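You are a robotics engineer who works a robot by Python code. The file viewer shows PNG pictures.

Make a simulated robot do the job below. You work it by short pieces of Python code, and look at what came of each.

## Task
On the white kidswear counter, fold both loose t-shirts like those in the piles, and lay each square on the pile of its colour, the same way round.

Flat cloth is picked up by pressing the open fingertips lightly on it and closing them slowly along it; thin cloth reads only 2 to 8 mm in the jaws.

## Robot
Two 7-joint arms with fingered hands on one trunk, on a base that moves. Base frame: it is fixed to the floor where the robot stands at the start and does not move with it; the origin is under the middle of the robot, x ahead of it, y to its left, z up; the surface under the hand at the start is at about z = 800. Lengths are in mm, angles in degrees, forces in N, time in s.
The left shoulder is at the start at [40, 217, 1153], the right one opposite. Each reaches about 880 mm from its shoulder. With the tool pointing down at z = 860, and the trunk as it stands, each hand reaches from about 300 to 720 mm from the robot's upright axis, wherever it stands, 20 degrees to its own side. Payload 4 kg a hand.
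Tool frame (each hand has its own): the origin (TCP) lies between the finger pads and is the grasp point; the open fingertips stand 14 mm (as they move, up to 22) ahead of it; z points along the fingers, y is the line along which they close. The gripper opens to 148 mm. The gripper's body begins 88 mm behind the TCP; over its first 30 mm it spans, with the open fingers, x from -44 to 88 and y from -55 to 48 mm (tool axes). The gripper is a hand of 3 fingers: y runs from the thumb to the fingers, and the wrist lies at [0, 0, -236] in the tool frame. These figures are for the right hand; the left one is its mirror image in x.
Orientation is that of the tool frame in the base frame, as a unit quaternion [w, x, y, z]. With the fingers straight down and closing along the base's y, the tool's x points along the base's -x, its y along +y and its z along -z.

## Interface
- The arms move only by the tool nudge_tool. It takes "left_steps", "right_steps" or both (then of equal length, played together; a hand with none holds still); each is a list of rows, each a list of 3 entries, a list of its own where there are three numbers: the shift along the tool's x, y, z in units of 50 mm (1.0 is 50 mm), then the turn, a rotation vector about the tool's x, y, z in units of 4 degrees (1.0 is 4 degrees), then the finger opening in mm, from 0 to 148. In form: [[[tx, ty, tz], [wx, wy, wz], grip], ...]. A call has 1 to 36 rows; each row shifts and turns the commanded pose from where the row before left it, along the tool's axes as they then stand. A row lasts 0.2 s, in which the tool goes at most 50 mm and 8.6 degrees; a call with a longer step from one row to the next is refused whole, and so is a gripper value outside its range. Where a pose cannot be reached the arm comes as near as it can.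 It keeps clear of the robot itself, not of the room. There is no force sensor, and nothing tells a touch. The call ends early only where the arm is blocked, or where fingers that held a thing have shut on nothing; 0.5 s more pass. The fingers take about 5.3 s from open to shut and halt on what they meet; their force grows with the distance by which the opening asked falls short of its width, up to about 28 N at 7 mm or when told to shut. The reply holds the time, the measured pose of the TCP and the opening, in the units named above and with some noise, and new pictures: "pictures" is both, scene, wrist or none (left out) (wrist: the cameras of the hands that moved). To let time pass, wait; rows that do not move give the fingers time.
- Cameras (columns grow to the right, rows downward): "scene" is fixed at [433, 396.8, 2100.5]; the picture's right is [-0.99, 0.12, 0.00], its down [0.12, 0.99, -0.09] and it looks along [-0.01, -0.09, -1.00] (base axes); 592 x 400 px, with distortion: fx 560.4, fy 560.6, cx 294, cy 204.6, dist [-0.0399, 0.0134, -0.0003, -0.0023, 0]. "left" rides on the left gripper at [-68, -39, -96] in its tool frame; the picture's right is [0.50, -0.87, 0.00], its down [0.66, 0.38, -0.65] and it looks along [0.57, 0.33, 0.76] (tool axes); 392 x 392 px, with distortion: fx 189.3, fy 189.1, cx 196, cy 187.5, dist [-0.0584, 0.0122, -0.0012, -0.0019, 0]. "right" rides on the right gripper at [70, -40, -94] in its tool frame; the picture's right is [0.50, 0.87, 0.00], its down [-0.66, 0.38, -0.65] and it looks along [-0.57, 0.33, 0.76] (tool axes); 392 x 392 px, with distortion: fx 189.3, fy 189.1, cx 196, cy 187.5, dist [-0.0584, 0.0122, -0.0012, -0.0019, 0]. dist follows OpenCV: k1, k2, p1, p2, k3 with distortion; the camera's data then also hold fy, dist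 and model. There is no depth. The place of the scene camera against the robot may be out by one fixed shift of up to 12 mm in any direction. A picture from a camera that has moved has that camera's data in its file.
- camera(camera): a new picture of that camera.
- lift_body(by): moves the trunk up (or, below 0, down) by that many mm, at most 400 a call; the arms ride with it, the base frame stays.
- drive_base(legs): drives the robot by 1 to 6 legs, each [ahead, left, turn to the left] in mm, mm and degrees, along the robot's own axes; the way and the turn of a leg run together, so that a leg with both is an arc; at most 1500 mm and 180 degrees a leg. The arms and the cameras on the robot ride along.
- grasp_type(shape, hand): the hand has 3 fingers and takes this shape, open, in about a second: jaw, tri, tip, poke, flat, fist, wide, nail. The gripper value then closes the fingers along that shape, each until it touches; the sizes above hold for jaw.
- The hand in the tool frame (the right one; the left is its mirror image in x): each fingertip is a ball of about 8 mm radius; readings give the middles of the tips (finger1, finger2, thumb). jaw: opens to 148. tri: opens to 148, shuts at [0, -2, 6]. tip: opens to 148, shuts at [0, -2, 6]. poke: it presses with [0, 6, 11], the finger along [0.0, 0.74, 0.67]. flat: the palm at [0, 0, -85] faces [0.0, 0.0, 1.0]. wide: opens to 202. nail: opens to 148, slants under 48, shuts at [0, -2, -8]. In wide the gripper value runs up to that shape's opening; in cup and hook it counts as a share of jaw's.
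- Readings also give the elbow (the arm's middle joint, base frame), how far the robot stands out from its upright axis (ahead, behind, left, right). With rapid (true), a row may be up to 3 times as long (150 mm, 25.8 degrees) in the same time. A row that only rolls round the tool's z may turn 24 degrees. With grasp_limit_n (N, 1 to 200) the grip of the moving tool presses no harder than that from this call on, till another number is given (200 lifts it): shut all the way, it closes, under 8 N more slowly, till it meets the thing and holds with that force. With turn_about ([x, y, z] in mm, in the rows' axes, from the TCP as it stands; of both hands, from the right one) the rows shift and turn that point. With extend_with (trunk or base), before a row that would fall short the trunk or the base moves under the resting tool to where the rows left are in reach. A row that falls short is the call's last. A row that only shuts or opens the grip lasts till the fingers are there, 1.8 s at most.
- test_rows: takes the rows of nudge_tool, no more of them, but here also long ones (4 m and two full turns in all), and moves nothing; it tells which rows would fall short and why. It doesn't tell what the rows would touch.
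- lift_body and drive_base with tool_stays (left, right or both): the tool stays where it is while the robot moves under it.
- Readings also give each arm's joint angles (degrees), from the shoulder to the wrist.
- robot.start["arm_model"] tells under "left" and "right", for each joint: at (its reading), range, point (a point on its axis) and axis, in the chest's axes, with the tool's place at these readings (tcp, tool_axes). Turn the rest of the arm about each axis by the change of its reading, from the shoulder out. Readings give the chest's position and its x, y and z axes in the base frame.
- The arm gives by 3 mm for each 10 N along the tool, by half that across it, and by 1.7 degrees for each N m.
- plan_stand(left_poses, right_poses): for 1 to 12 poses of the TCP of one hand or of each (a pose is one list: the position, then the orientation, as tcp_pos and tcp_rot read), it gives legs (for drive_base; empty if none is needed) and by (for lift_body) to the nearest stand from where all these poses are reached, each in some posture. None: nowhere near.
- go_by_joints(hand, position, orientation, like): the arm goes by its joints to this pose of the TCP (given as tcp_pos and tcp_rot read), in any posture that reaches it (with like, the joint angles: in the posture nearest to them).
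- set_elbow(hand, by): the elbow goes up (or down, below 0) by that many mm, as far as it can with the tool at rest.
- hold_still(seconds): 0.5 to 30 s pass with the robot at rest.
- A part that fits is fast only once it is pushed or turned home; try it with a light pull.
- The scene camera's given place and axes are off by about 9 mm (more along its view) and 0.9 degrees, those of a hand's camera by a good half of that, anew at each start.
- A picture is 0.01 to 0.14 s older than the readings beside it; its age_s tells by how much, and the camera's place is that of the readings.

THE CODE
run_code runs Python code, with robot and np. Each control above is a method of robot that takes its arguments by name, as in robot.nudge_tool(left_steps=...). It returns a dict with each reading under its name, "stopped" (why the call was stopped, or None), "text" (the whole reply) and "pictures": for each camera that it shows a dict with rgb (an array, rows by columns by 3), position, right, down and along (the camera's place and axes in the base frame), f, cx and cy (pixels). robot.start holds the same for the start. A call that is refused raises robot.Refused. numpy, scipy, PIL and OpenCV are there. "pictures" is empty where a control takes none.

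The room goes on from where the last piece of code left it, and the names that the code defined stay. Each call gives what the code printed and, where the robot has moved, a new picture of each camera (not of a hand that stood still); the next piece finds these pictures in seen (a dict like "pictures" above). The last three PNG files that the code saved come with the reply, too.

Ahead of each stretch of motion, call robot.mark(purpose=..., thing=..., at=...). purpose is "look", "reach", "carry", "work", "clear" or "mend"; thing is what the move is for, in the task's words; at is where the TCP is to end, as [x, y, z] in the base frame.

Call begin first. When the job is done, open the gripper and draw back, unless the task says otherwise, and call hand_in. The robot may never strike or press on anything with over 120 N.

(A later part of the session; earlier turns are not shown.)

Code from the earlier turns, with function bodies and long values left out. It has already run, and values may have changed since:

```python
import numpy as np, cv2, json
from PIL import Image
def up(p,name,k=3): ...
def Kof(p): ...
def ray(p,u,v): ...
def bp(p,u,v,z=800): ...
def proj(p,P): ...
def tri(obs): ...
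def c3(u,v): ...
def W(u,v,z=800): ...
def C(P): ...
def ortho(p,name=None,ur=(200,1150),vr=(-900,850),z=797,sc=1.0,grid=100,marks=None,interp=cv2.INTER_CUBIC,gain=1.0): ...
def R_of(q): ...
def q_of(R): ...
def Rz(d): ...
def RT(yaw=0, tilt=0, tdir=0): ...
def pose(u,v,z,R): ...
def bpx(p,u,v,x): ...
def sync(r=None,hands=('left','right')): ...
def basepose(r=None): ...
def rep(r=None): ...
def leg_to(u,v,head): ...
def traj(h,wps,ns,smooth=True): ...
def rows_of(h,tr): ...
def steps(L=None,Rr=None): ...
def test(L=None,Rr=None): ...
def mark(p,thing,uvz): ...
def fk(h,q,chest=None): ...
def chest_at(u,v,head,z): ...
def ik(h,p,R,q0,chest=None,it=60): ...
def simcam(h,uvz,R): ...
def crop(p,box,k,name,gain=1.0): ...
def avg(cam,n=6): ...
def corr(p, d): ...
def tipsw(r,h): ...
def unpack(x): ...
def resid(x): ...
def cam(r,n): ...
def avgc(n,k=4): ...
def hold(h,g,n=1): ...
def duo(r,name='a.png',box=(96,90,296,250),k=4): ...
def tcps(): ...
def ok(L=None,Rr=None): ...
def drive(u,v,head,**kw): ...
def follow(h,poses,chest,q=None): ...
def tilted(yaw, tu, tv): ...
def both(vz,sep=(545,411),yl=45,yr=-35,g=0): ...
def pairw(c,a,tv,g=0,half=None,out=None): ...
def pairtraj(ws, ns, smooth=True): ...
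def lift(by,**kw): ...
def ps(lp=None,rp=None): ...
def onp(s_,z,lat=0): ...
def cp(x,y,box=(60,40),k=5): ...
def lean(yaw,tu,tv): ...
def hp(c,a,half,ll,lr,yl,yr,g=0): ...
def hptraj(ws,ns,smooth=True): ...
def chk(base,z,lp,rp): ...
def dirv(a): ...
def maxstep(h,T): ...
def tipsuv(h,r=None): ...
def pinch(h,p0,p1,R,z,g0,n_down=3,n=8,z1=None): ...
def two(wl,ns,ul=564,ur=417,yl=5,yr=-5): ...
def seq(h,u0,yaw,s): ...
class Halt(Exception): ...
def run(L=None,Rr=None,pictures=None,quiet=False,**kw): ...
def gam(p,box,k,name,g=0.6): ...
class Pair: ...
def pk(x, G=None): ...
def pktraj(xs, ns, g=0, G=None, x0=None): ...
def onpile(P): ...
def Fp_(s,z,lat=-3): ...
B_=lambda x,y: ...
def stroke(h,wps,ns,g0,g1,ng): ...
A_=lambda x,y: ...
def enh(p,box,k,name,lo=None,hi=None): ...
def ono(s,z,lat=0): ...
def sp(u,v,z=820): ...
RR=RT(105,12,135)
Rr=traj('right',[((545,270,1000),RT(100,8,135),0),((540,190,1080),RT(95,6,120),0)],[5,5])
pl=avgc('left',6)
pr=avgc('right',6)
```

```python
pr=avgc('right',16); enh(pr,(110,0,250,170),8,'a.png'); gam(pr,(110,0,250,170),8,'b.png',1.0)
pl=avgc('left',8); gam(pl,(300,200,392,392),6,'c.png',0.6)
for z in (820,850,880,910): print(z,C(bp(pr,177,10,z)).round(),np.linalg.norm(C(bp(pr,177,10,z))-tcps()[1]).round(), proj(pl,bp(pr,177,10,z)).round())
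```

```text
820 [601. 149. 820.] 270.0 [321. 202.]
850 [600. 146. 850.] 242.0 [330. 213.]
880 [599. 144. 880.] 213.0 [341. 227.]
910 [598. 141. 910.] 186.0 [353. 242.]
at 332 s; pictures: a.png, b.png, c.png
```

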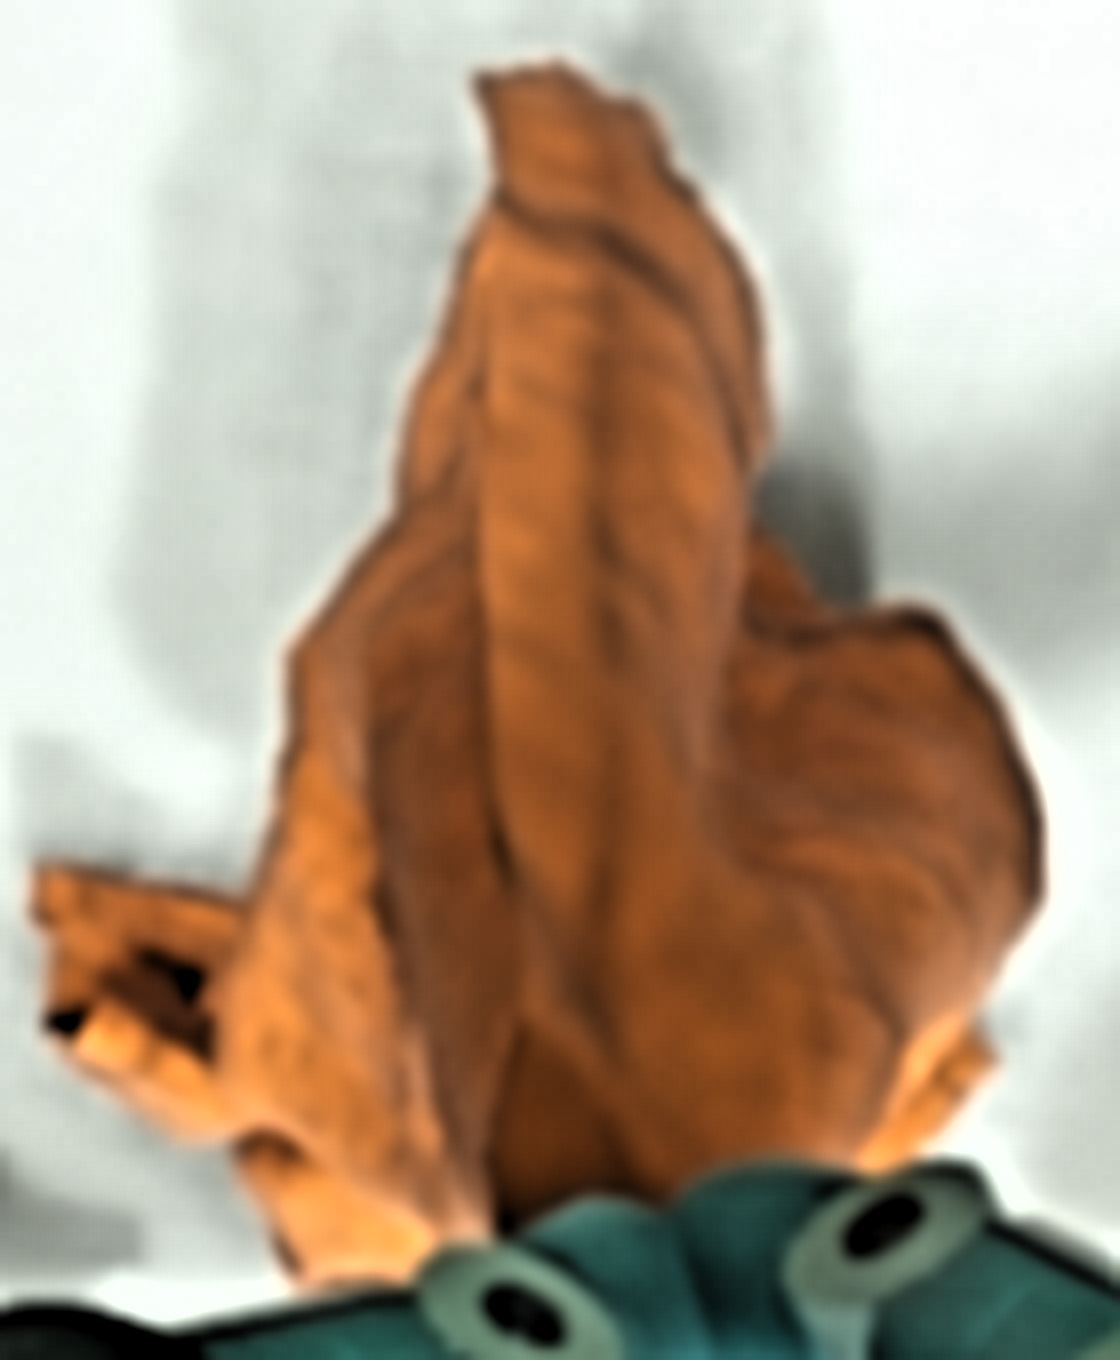

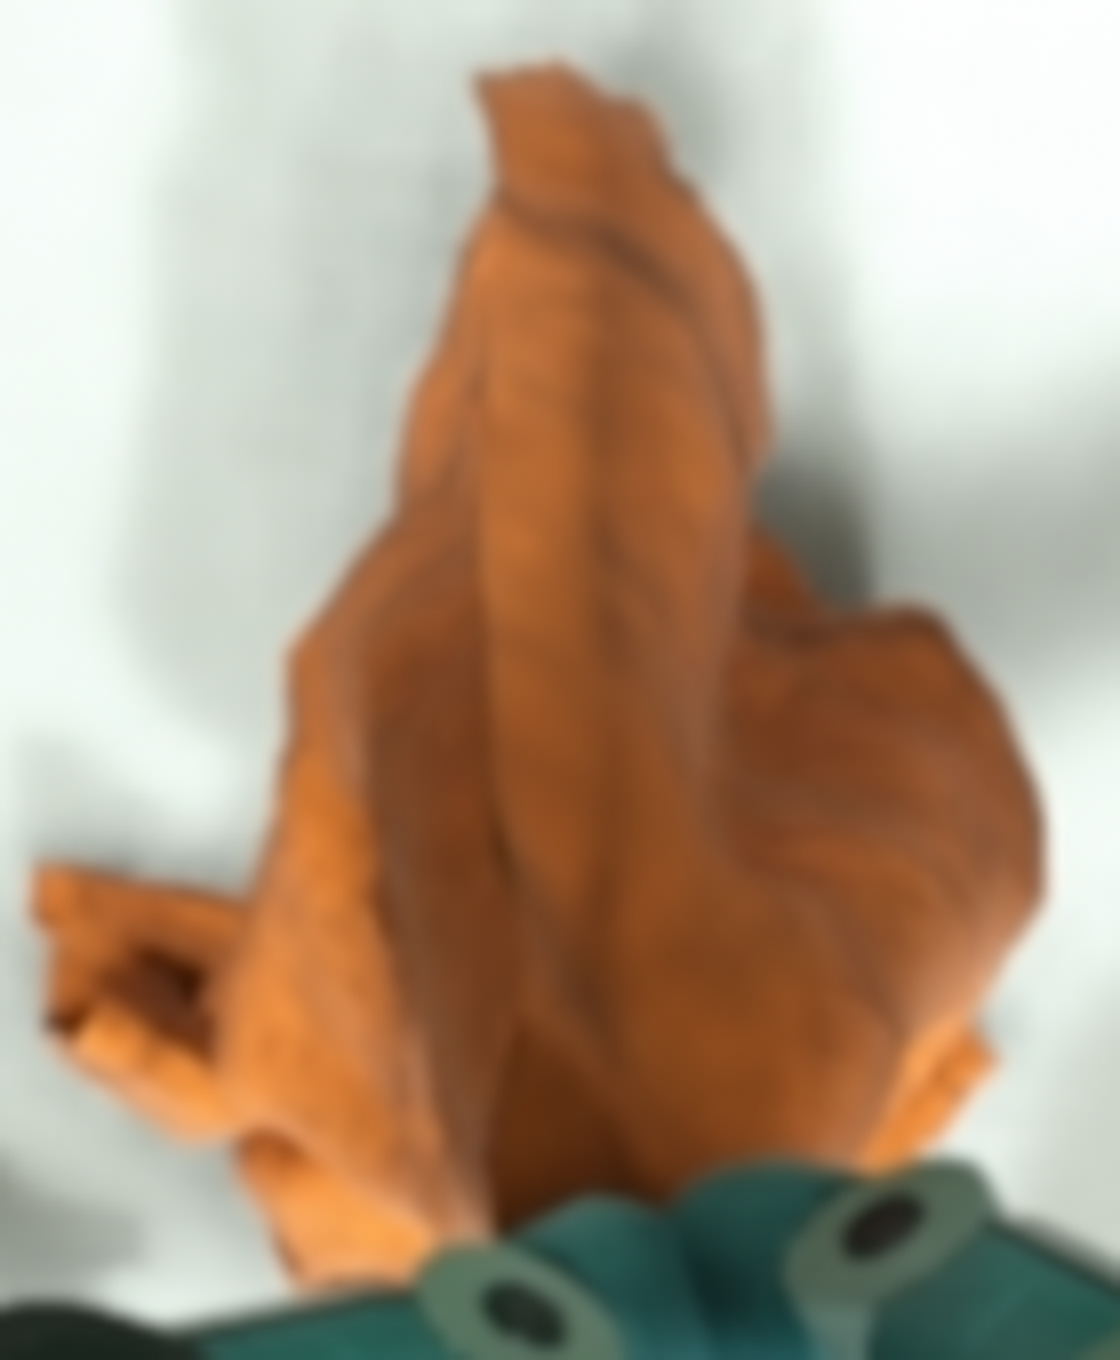

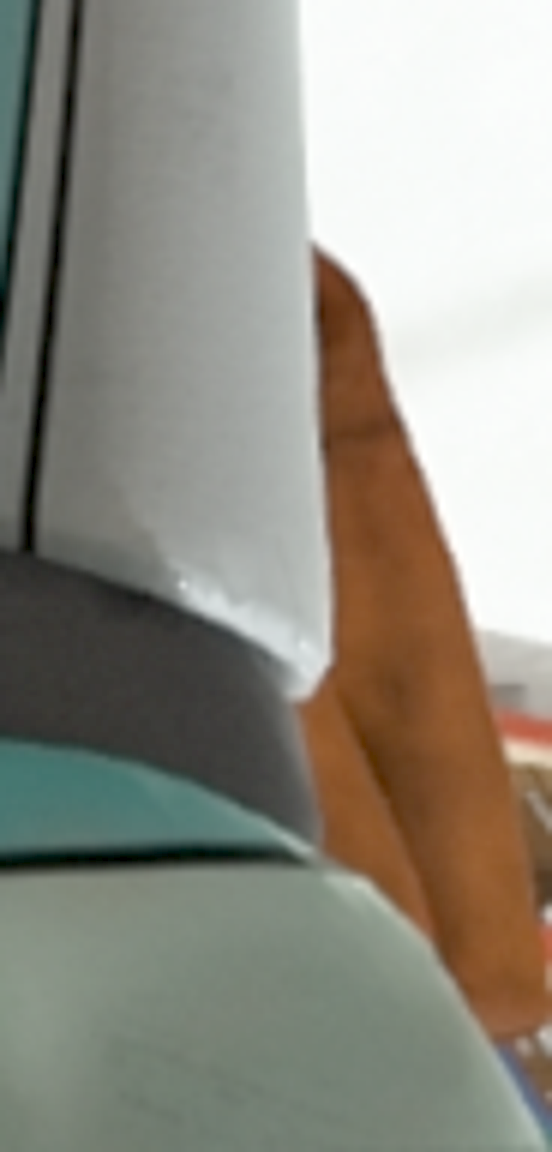

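```python
mark('work','orange t-shirt',(540,190,1335))
r=lift(170)
L=traj('left',[((620,470,1130),RT(100,10,250),56)],[7]); Rr=traj('right',[((530,200,1335),RT(95,6,120),0)],[7])
print(ok(L,Rr))
r=run(L,Rr,pictures='both')
pl=avgc('left',6); up(pl,'a.png',3)
pr=avgc('right',6); gam(pr,(70,0,330,220),5,'b.png',0.8)
```

```text
t 334.5 stopped None base [ 22.6 312.2   0.6] chest z 1251.4
  left uvz [ 635.3  446.2 1143.7] err [ 0.9  0.7 -1.9] ang 0.2 open 55.4 tipz [1130.4 1126.7 1131.8] q [111, 18, -105, 67, -105, 106, -20] elb [ 396.  624. 1371.]
  right uvz [ 541.5  189.  1248.5] err [ 1.5 -1.  -1.5] ang 0.3 open 0.0 tipz [1232.2 1233.5 1234.4] q [126, 25, -109, 78, -90, 114, 8] elb [ 349.  -26. 1447.]
OK
t 337.6 stopped None base [ 22.6 312.2   0.6] chest z 1251.3
  left uvz [ 620.4  470.9 1129.1] err [ 0.4  0.9 -0.9] ang 0.3 open 55.4 tipz [1112.4 1120.9 1112. ] q [106, 24, -101, 65, -101, 109, 14] elb [ 393.  660. 1343.]
  right uvz [ 531.3  200.5 1335.1] err [1.3 0.5 0.1] ang 0.3 open 0.0 tipz [1318.8 1320.1 1322.7] q [134, 19, -112, 66, -89, 127, -5] elb [ 329.   11. 1492.]
at 338 s; pictures: scene, right, left, a.png, b.png
```

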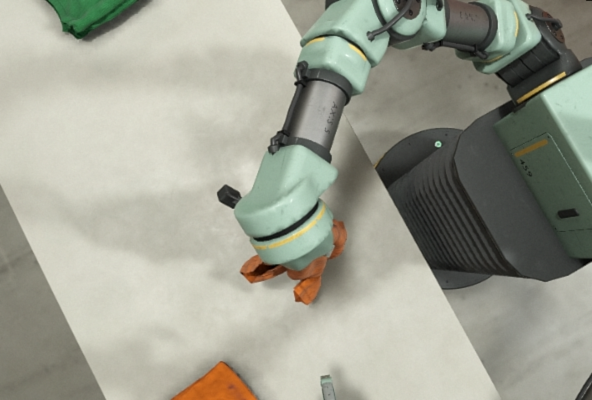

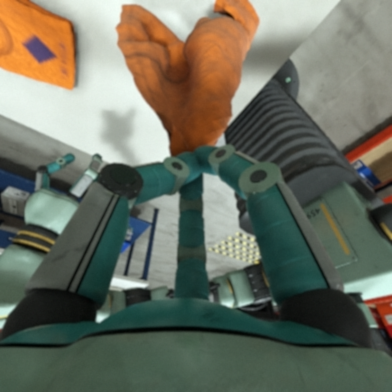

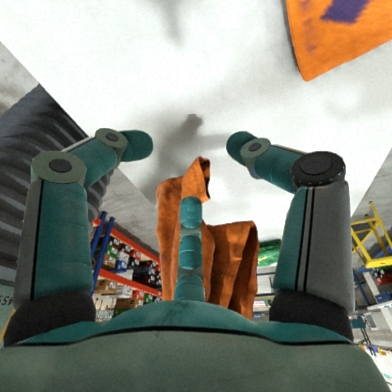

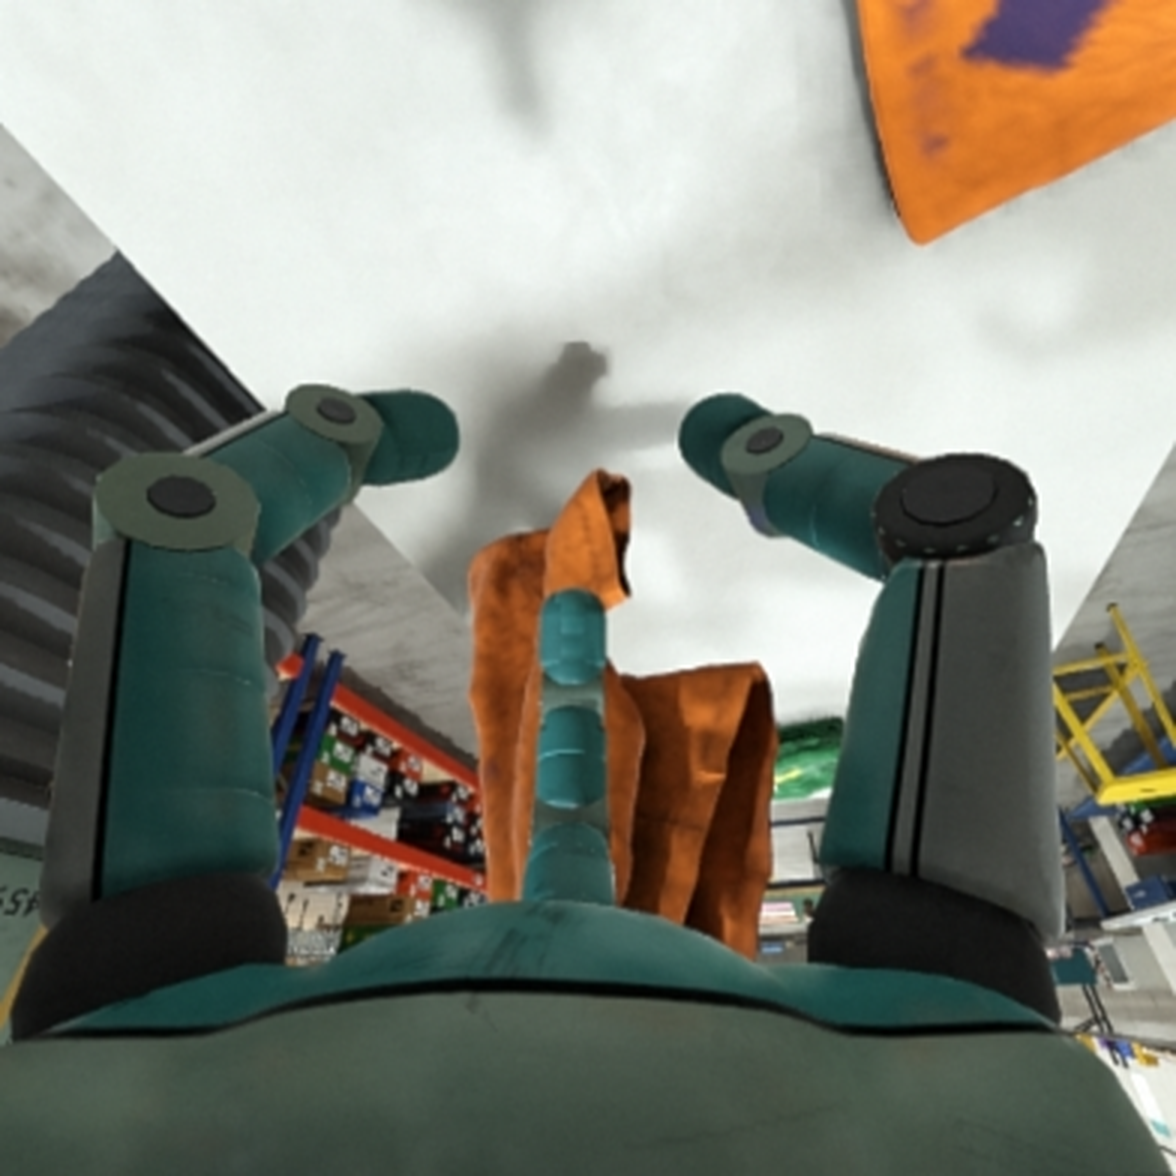

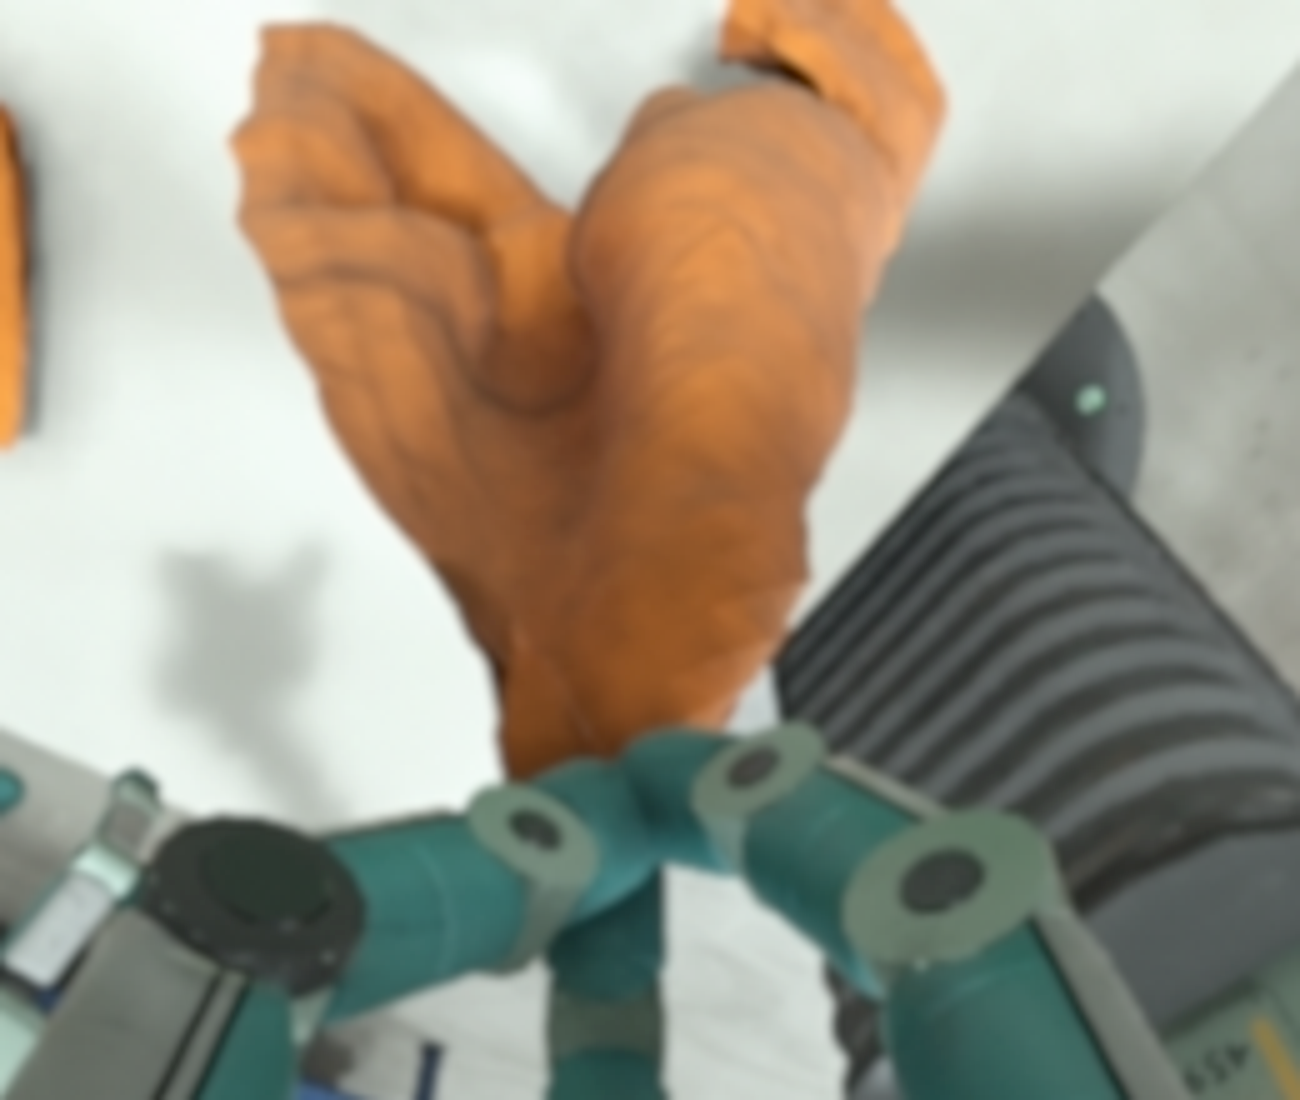

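```python
pl=avgc('left',16); gam(pl,(145,145,275,330),7,'a.png',0.6)
p=avgc('scene',8); gam(p,(225,200,365,315),8,'b.png',0.8)
pr=avgc('right',8); OP2=pr; ortho(pr,'c.png',ur=(700,1100),vr=(280,650),z=835,sc=2.5,grid=50)
for z in (820,860,900,940): print(z,'sleeve',C(bp(pl,202,158,z)).round(),proj(p,bp(pl,202,158,z)).round(),'right lobe',C(bp(pl,253,221,z)).round(),proj(p,bp(pl,253,221,z)).round(),'left lobe',C(bp(pl,158,185,z)).round(),proj(p,bp(pl,158,185,z)).round())
```

```text
820 sleeve [553. 218. 820.] [295. 258.] right lobe [ 647. -190.  820.] [175. 123.] left lobe [384. 157. 820.] [346. 199.]
860 sleeve [564. 252. 860.] [298. 274.] right lobe [ 647. -114.  860.] [187. 148.] left lobe [412. 197. 860.] [346. 219.]
900 sleeve [574. 287. 900.] [302. 292.] right lobe [648. -38. 900.] [199. 175.] left lobe [439. 238. 900.] [346. 241.]
940 sleeve [584. 321. 940.] [305. 310.] right lobe [649.  38. 940.] [213. 204.] left lobe [467. 278. 940.] [345. 264.]
at 338 s; pictures: a.png, b.png, c.png
```

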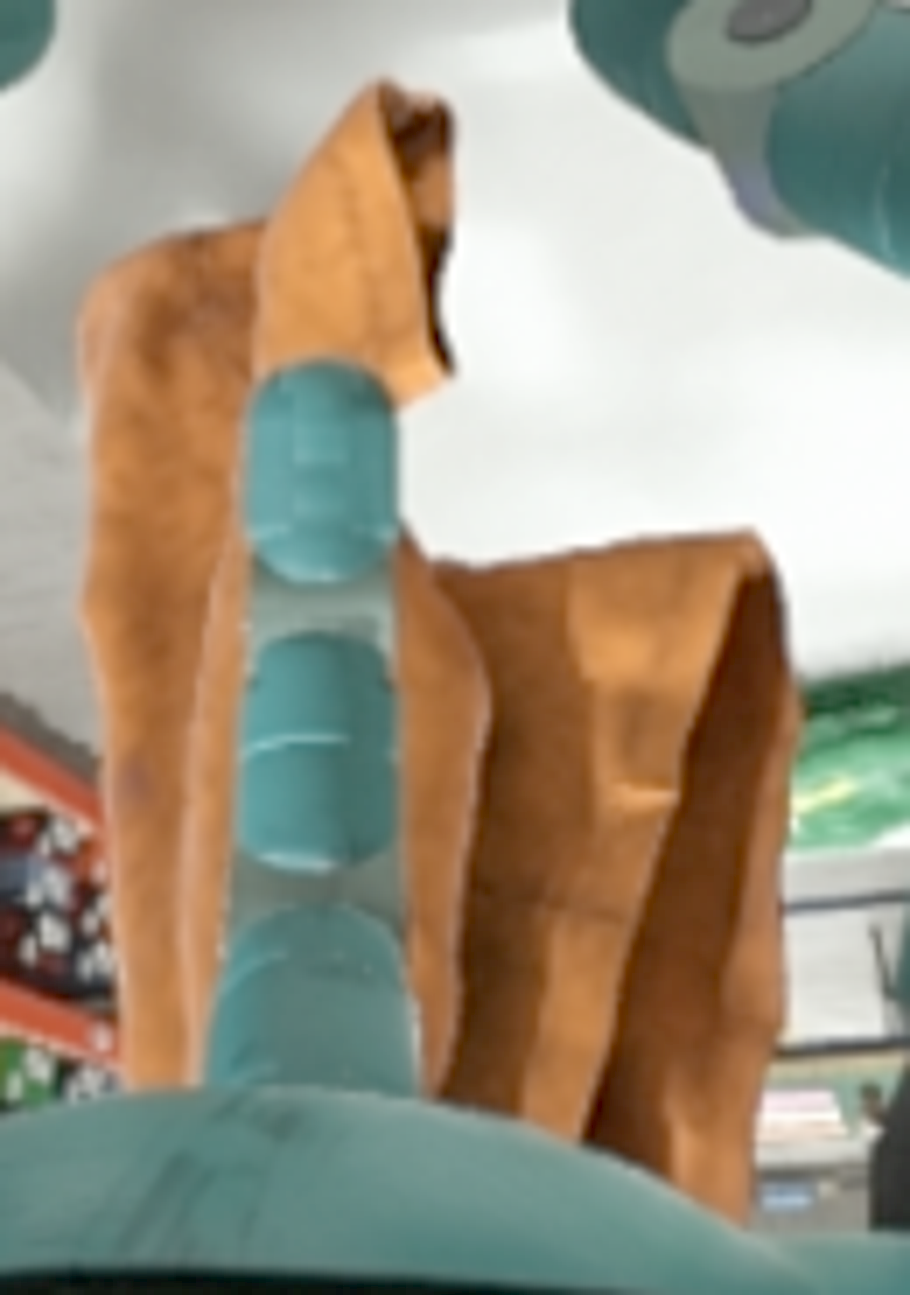

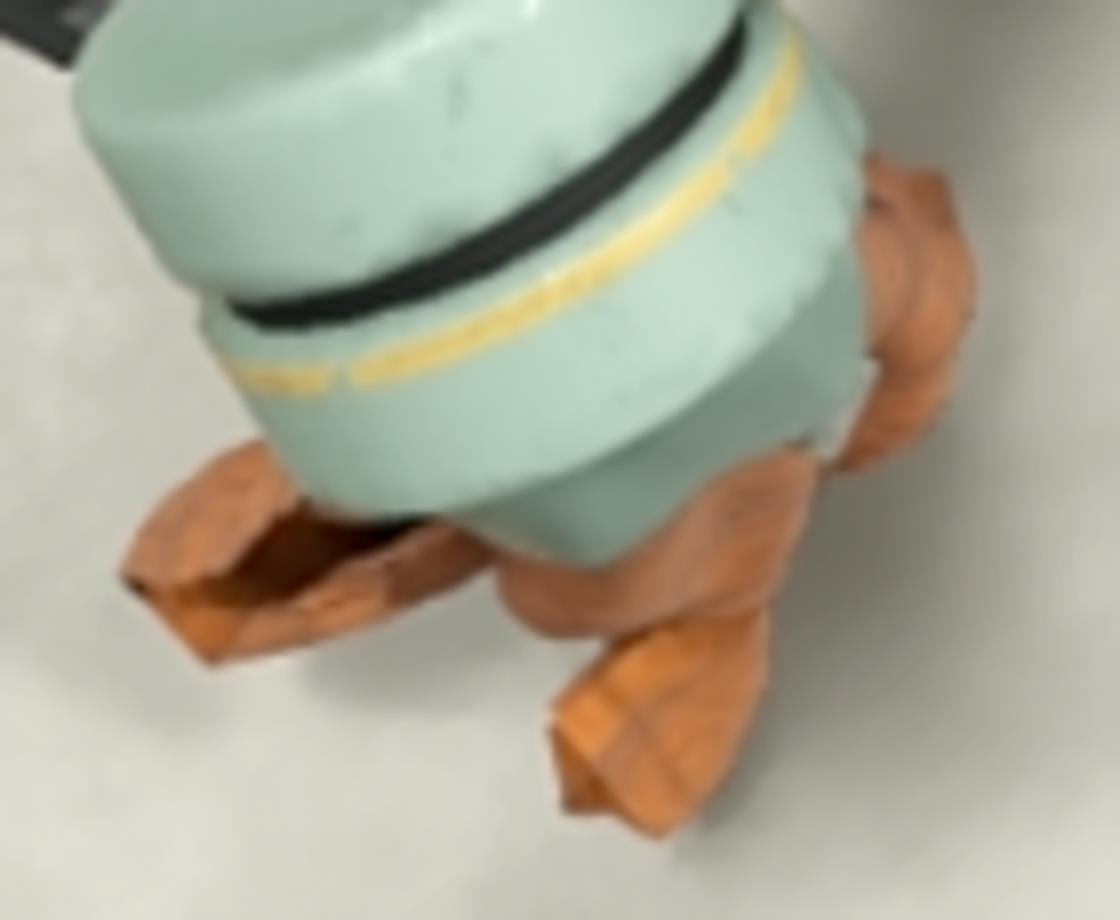

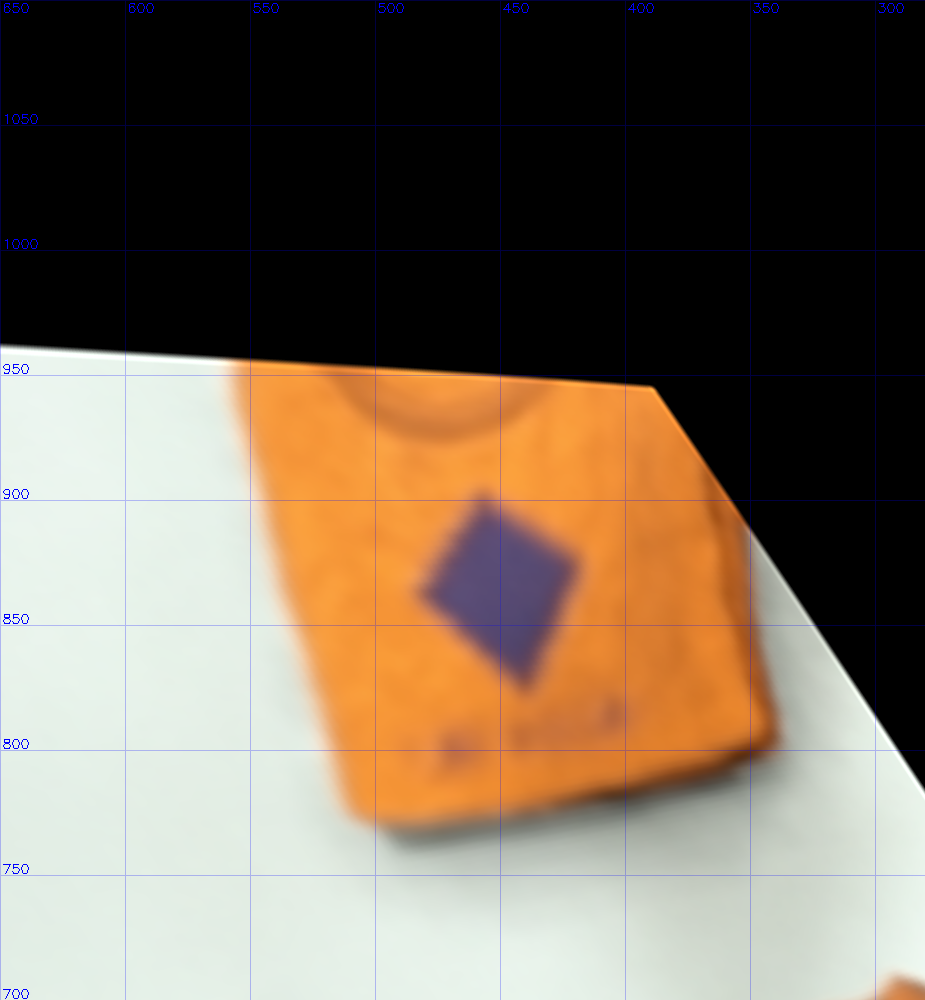

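```python
for s in ((240.6,271.9),(251,282.5)):
    X,res=tri([(pl,253,221),(p,*s)]); print(C(X).round(),np.round(res,1))
X,res=tri([(pl,259,245),(p,240.6,271.9)]); print(C(X).round(),np.round(res,1))
mark('reach','orange t-shirt hem corner',(585,300,1030))
Rr=traj('right',[((500,190,1315),RT(150,6,175),0)],[10])
L=traj('left',[((640,420,1110),RT(30,35,240),70)],[10])
print(ok(L,Rr),maxstep('left',L),maxstep('right',Rr))
```

```text
[ 653.  190. 1021.] [2.7 2.7]
[ 648.  217. 1034.] [2. 2.]
[ 651.  191. 1073.] [0.7 0.7]
OK (np.float64(5.7), np.float64(7.3)) (np.float64(3.7), np.float64(5.5))
at 338 s; pictures: scene
```

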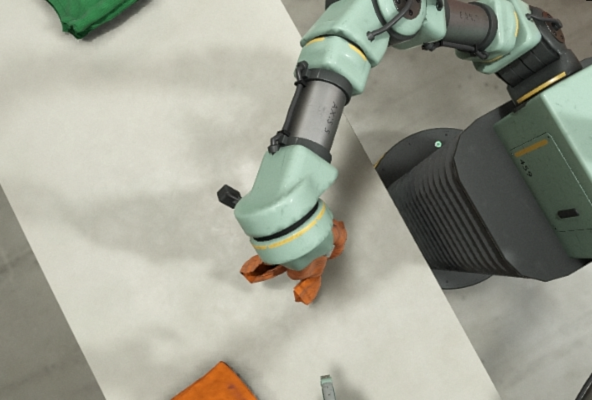

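```python
L=traj('left',[((615,400,1100),RT(30,35,240),70)],[10])
print(ok(L,Rr))
r=run(L,Rr,pictures='both')
pl=avgc('left',8); up(pl,'a.png',3)
p=avgc('scene',8); gam(p,(245,190,385,340),7,'b.png',0.8)
pr=avgc('right',6); gam(pr,(70,0,330,220),4,'c.png',0.8)
```

```text
OK
t 341.4 stopped None base [ 22.6 312.2   0.6] chest z 1251.3
  left uvz [ 616.9  400.3 1098.7] err [ 1.9  0.3 -1.3] ang 0.2 open 69.2 tipz [1060.7 1098.  1097.4] q [96, 17, -95, 45, -87, 114, -69] elb [ 417.  616. 1285.]
  right uvz [ 500.9  190.2 1314.6] err [ 0.9  0.2 -0.4] ang 0.3 open 0.0 tipz [1298.3 1299.6 1301.8] q [135, 21, -112, 75, -90, 127, -55] elb [ 323.   -2. 1493.]
at 343 s; pictures: scene, right, left, a.png, b.png, c.png
```

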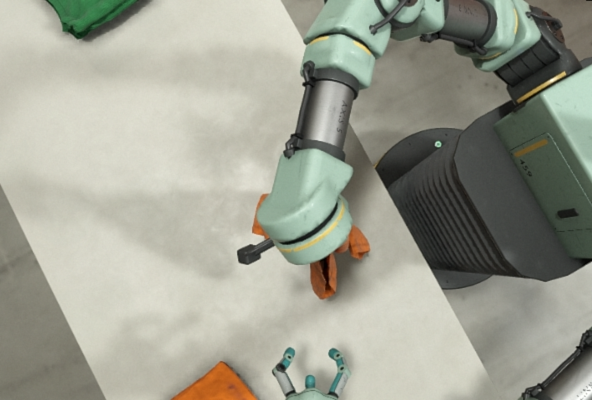

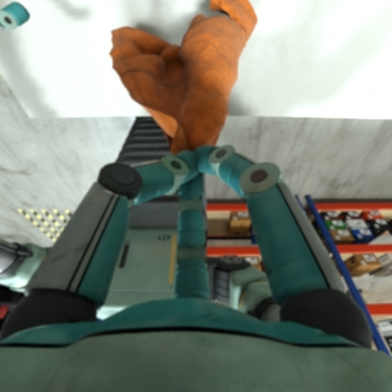

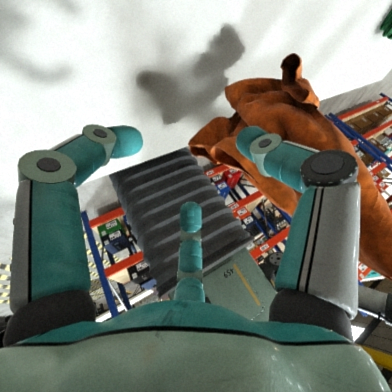

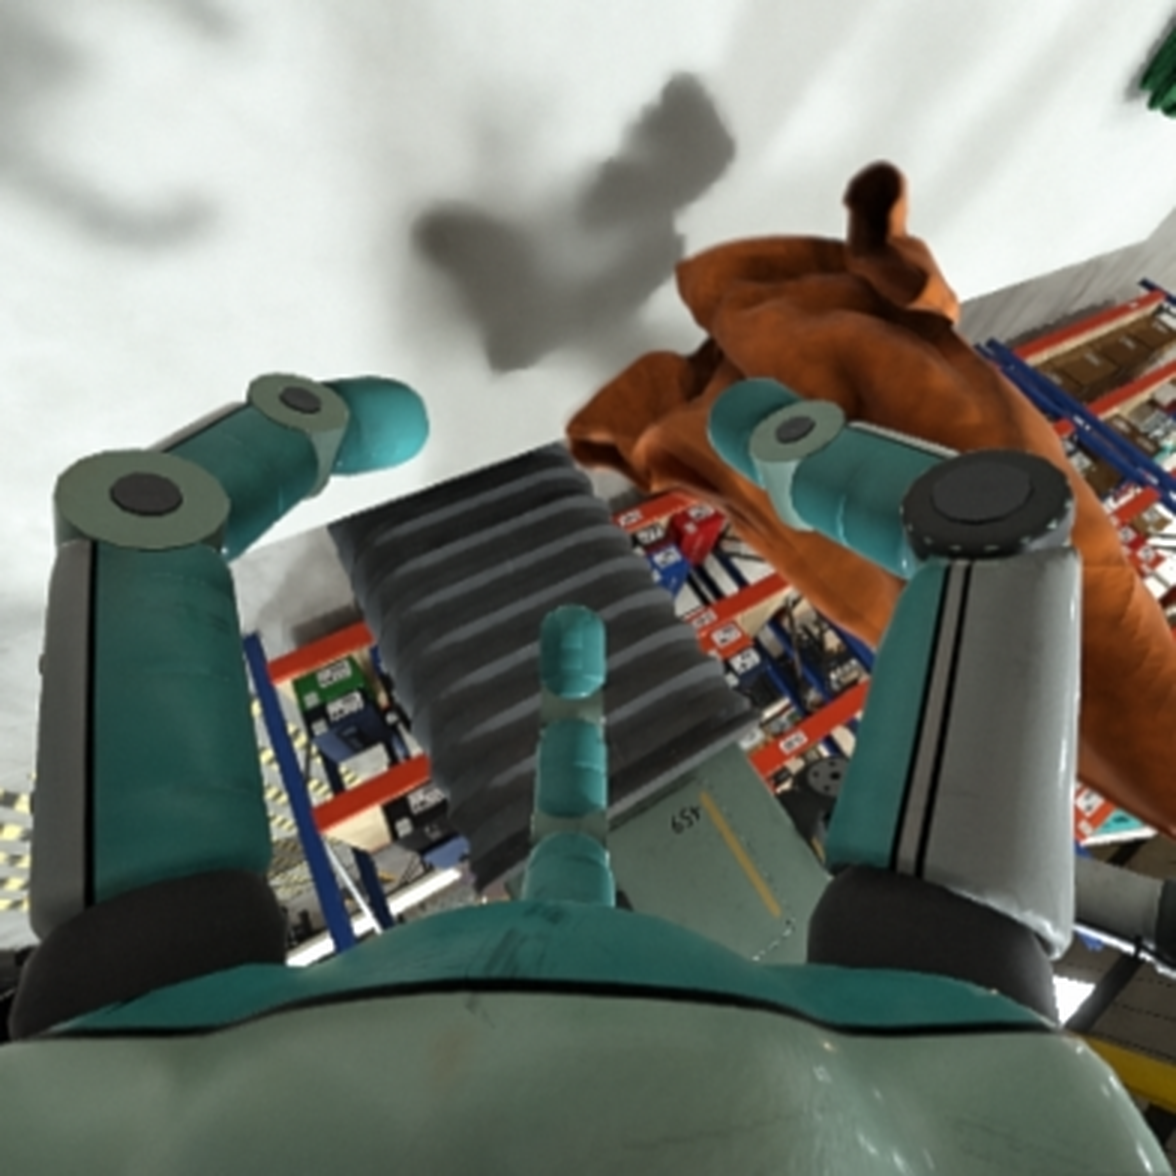

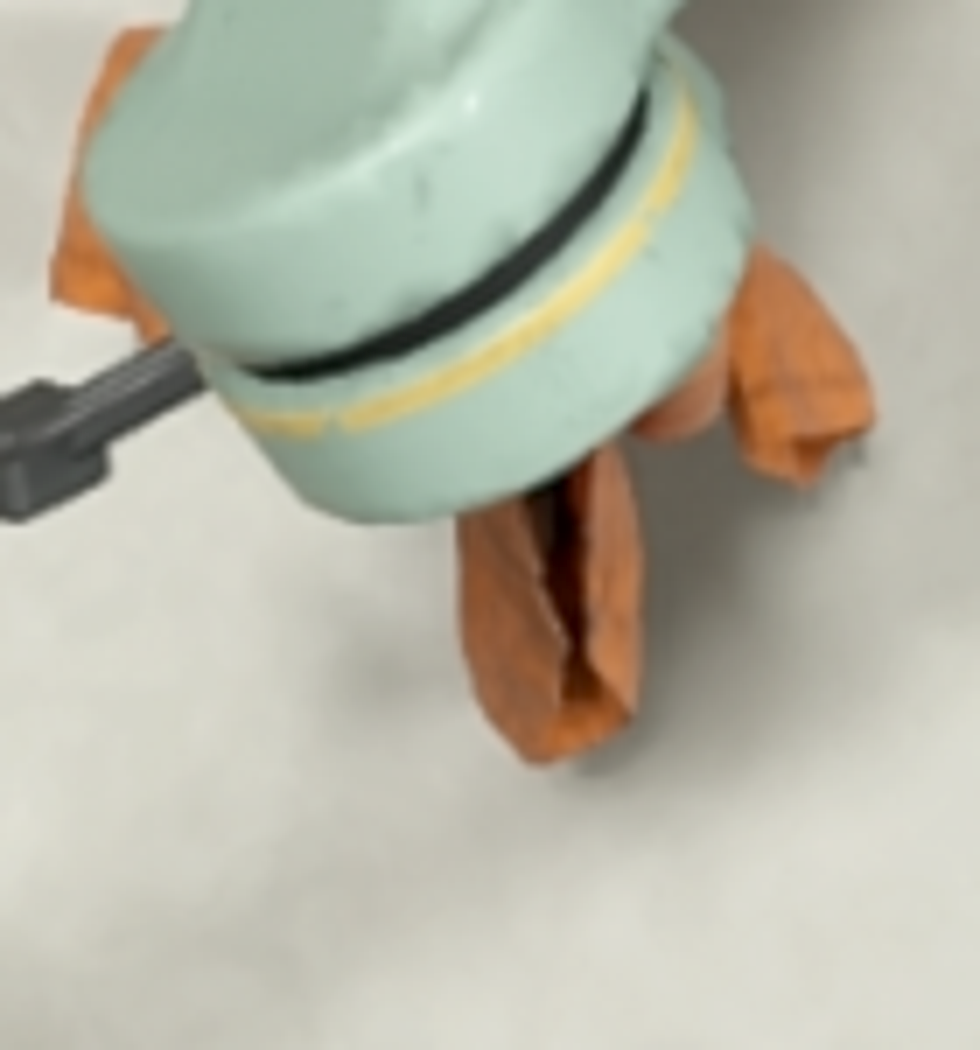

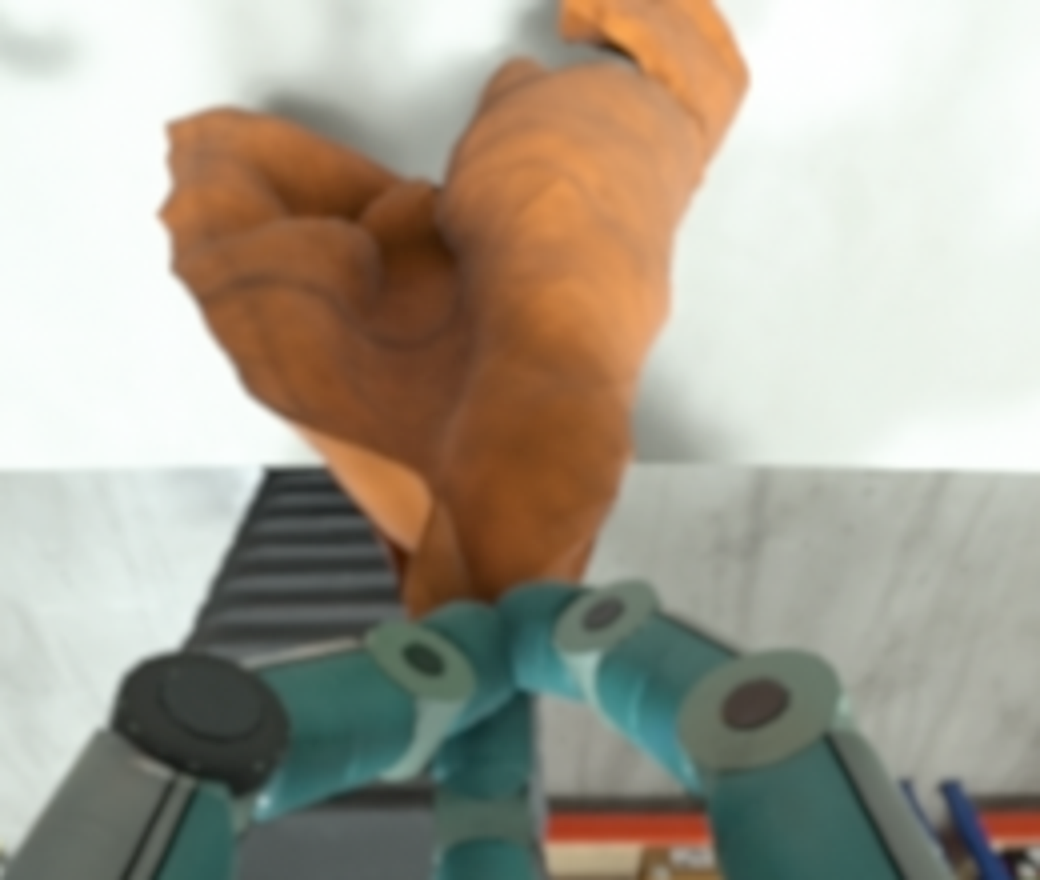

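```python
for s in ((322.1,299.3),(335.3,292.1)):
    X,res=tri([(pl,225.7,88.3),(p,*s)]); print('L+S',C(X).round(),np.round(res,1))
    X,res=tri([(pr,112,32),(p,*s)]); print('R+S',C(X).round(),np.round(res,1))
X,res=tri([(pr,112,32),(pl,225.7,88.3)]); print('R+L',C(X).round(),np.round(res,1))
for s in ((325,282),(329,283),(314,265),(334,265)):
    print(s,[C(bp(p,*s,z)).round().tolist() for z in (1000,1060,1120)])
gam(pl,(205,45,335,165),9,'a.png',0.55)
```

```text
L+S [567. 297. 982.] [28.2 28.2]
R+S [ 546.  307. 1068.] [1.8 1.8]
L+S [547. 292. 971.] [40.4 40.4]
R+S [ 530.  313. 1040.] [14.9 14.9]
R+L [ 572.  312. 1007.] [34.8 34.8]
(325, 282) [[523.0, 286.0, 1000.0], [524.0, 282.0, 1060.0], [526.0, 278.0, 1120.0]]
(329, 283) [[517.0, 291.0, 1000.0], [519.0, 287.0, 1060.0], [520.0, 283.0, 1120.0]]
(314, 265) [[526.0, 247.0, 1000.0], [527.0, 245.0, 1060.0], [528.0, 243.0, 1120.0]]
(334, 265) [[492.0, 266.0, 1000.0], [495.0, 263.0, 1060.0], [498.0, 260.0, 1120.0]]
at 343 s; pictures: a.png
```

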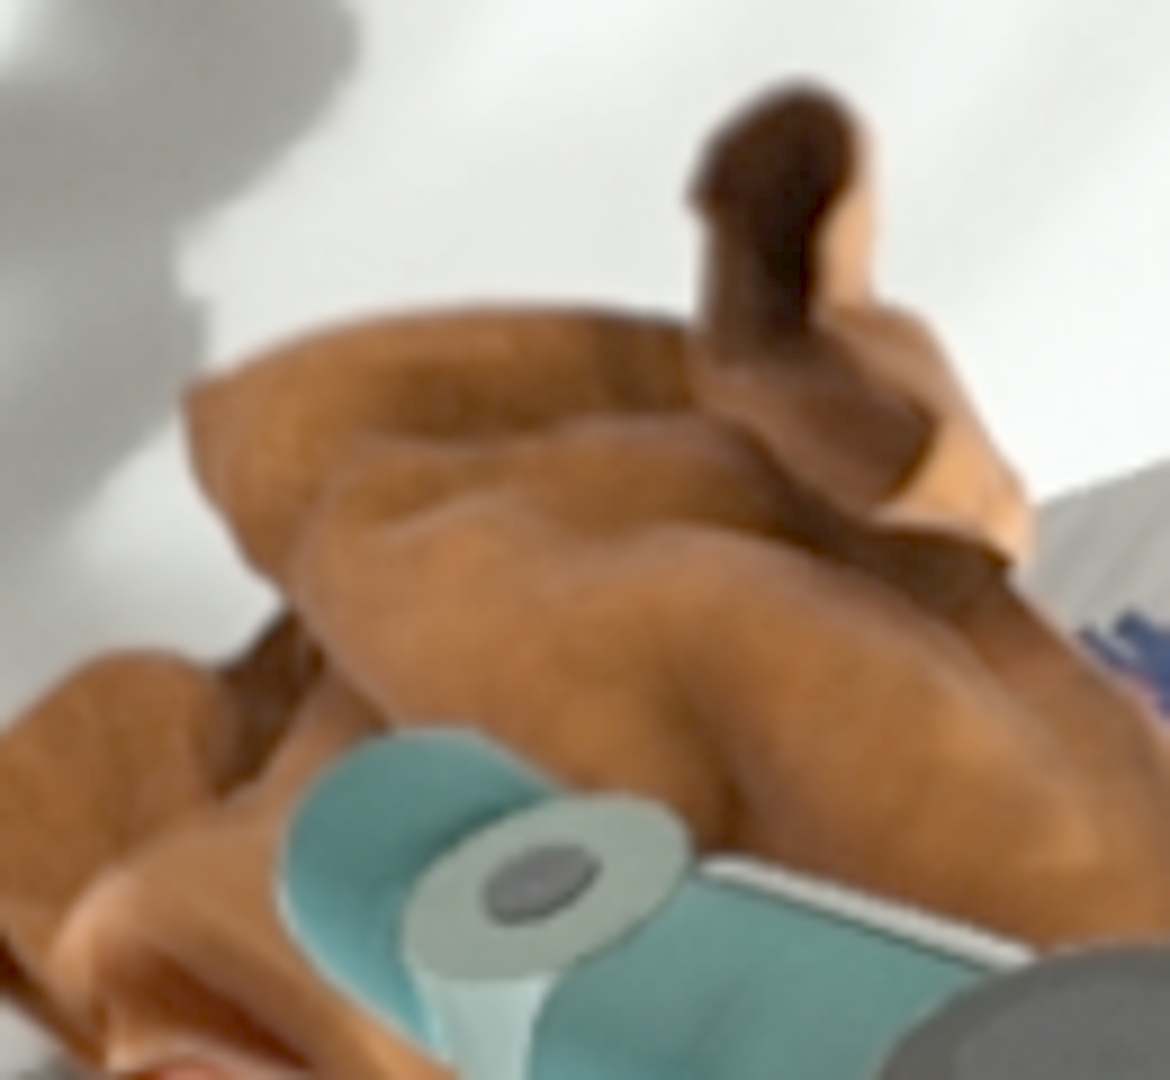

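```python
pl=avgc('left',8); pr=avgc('right',6); p=avgc('scene',6)
def drawray(src,px,dst,box,k,name,zs=range(900,1200,25),g=0.6,more=()):
    im=Image.fromarray(dst['rgb'].astype(np.uint8)).crop(box); im=np.array(im.resize((im.width*k,im.height*k),Image.BICUBIC)); im=(255*(im/255.)**g).astype(np.uint8)
    for q,col in zip((px,)+tuple(more),((0,0,255),(0,200,0),(255,0,255))):
        for z in zs:
            x=(proj(dst,bp(src,*q,z))-np.array(box[:2])+0.5)*k
            if np.abs(x).max()<5000:
                cv2.circle(im,(int(x[0]),int(x[1])),3,col,-1); cv2.putText(im,str(z),(int(x[0])+4,int(x[1])),0,0.45,col,1)
    Image.fromarray(im).save(name)
gam(p,(245,190,385,340),7,'b.png',0.8)
drawray(p,(322.1,299.3),pl,(170,30,392,260),5,'a.png',more=((335.3,292.1),))
drawray(p,(322.1,299.3),pr,(70,0,270,170),5,'c.png',more=((335.3,292.1),))
```

```text
at 343 s; pictures: b.png, a.png, c.png
```

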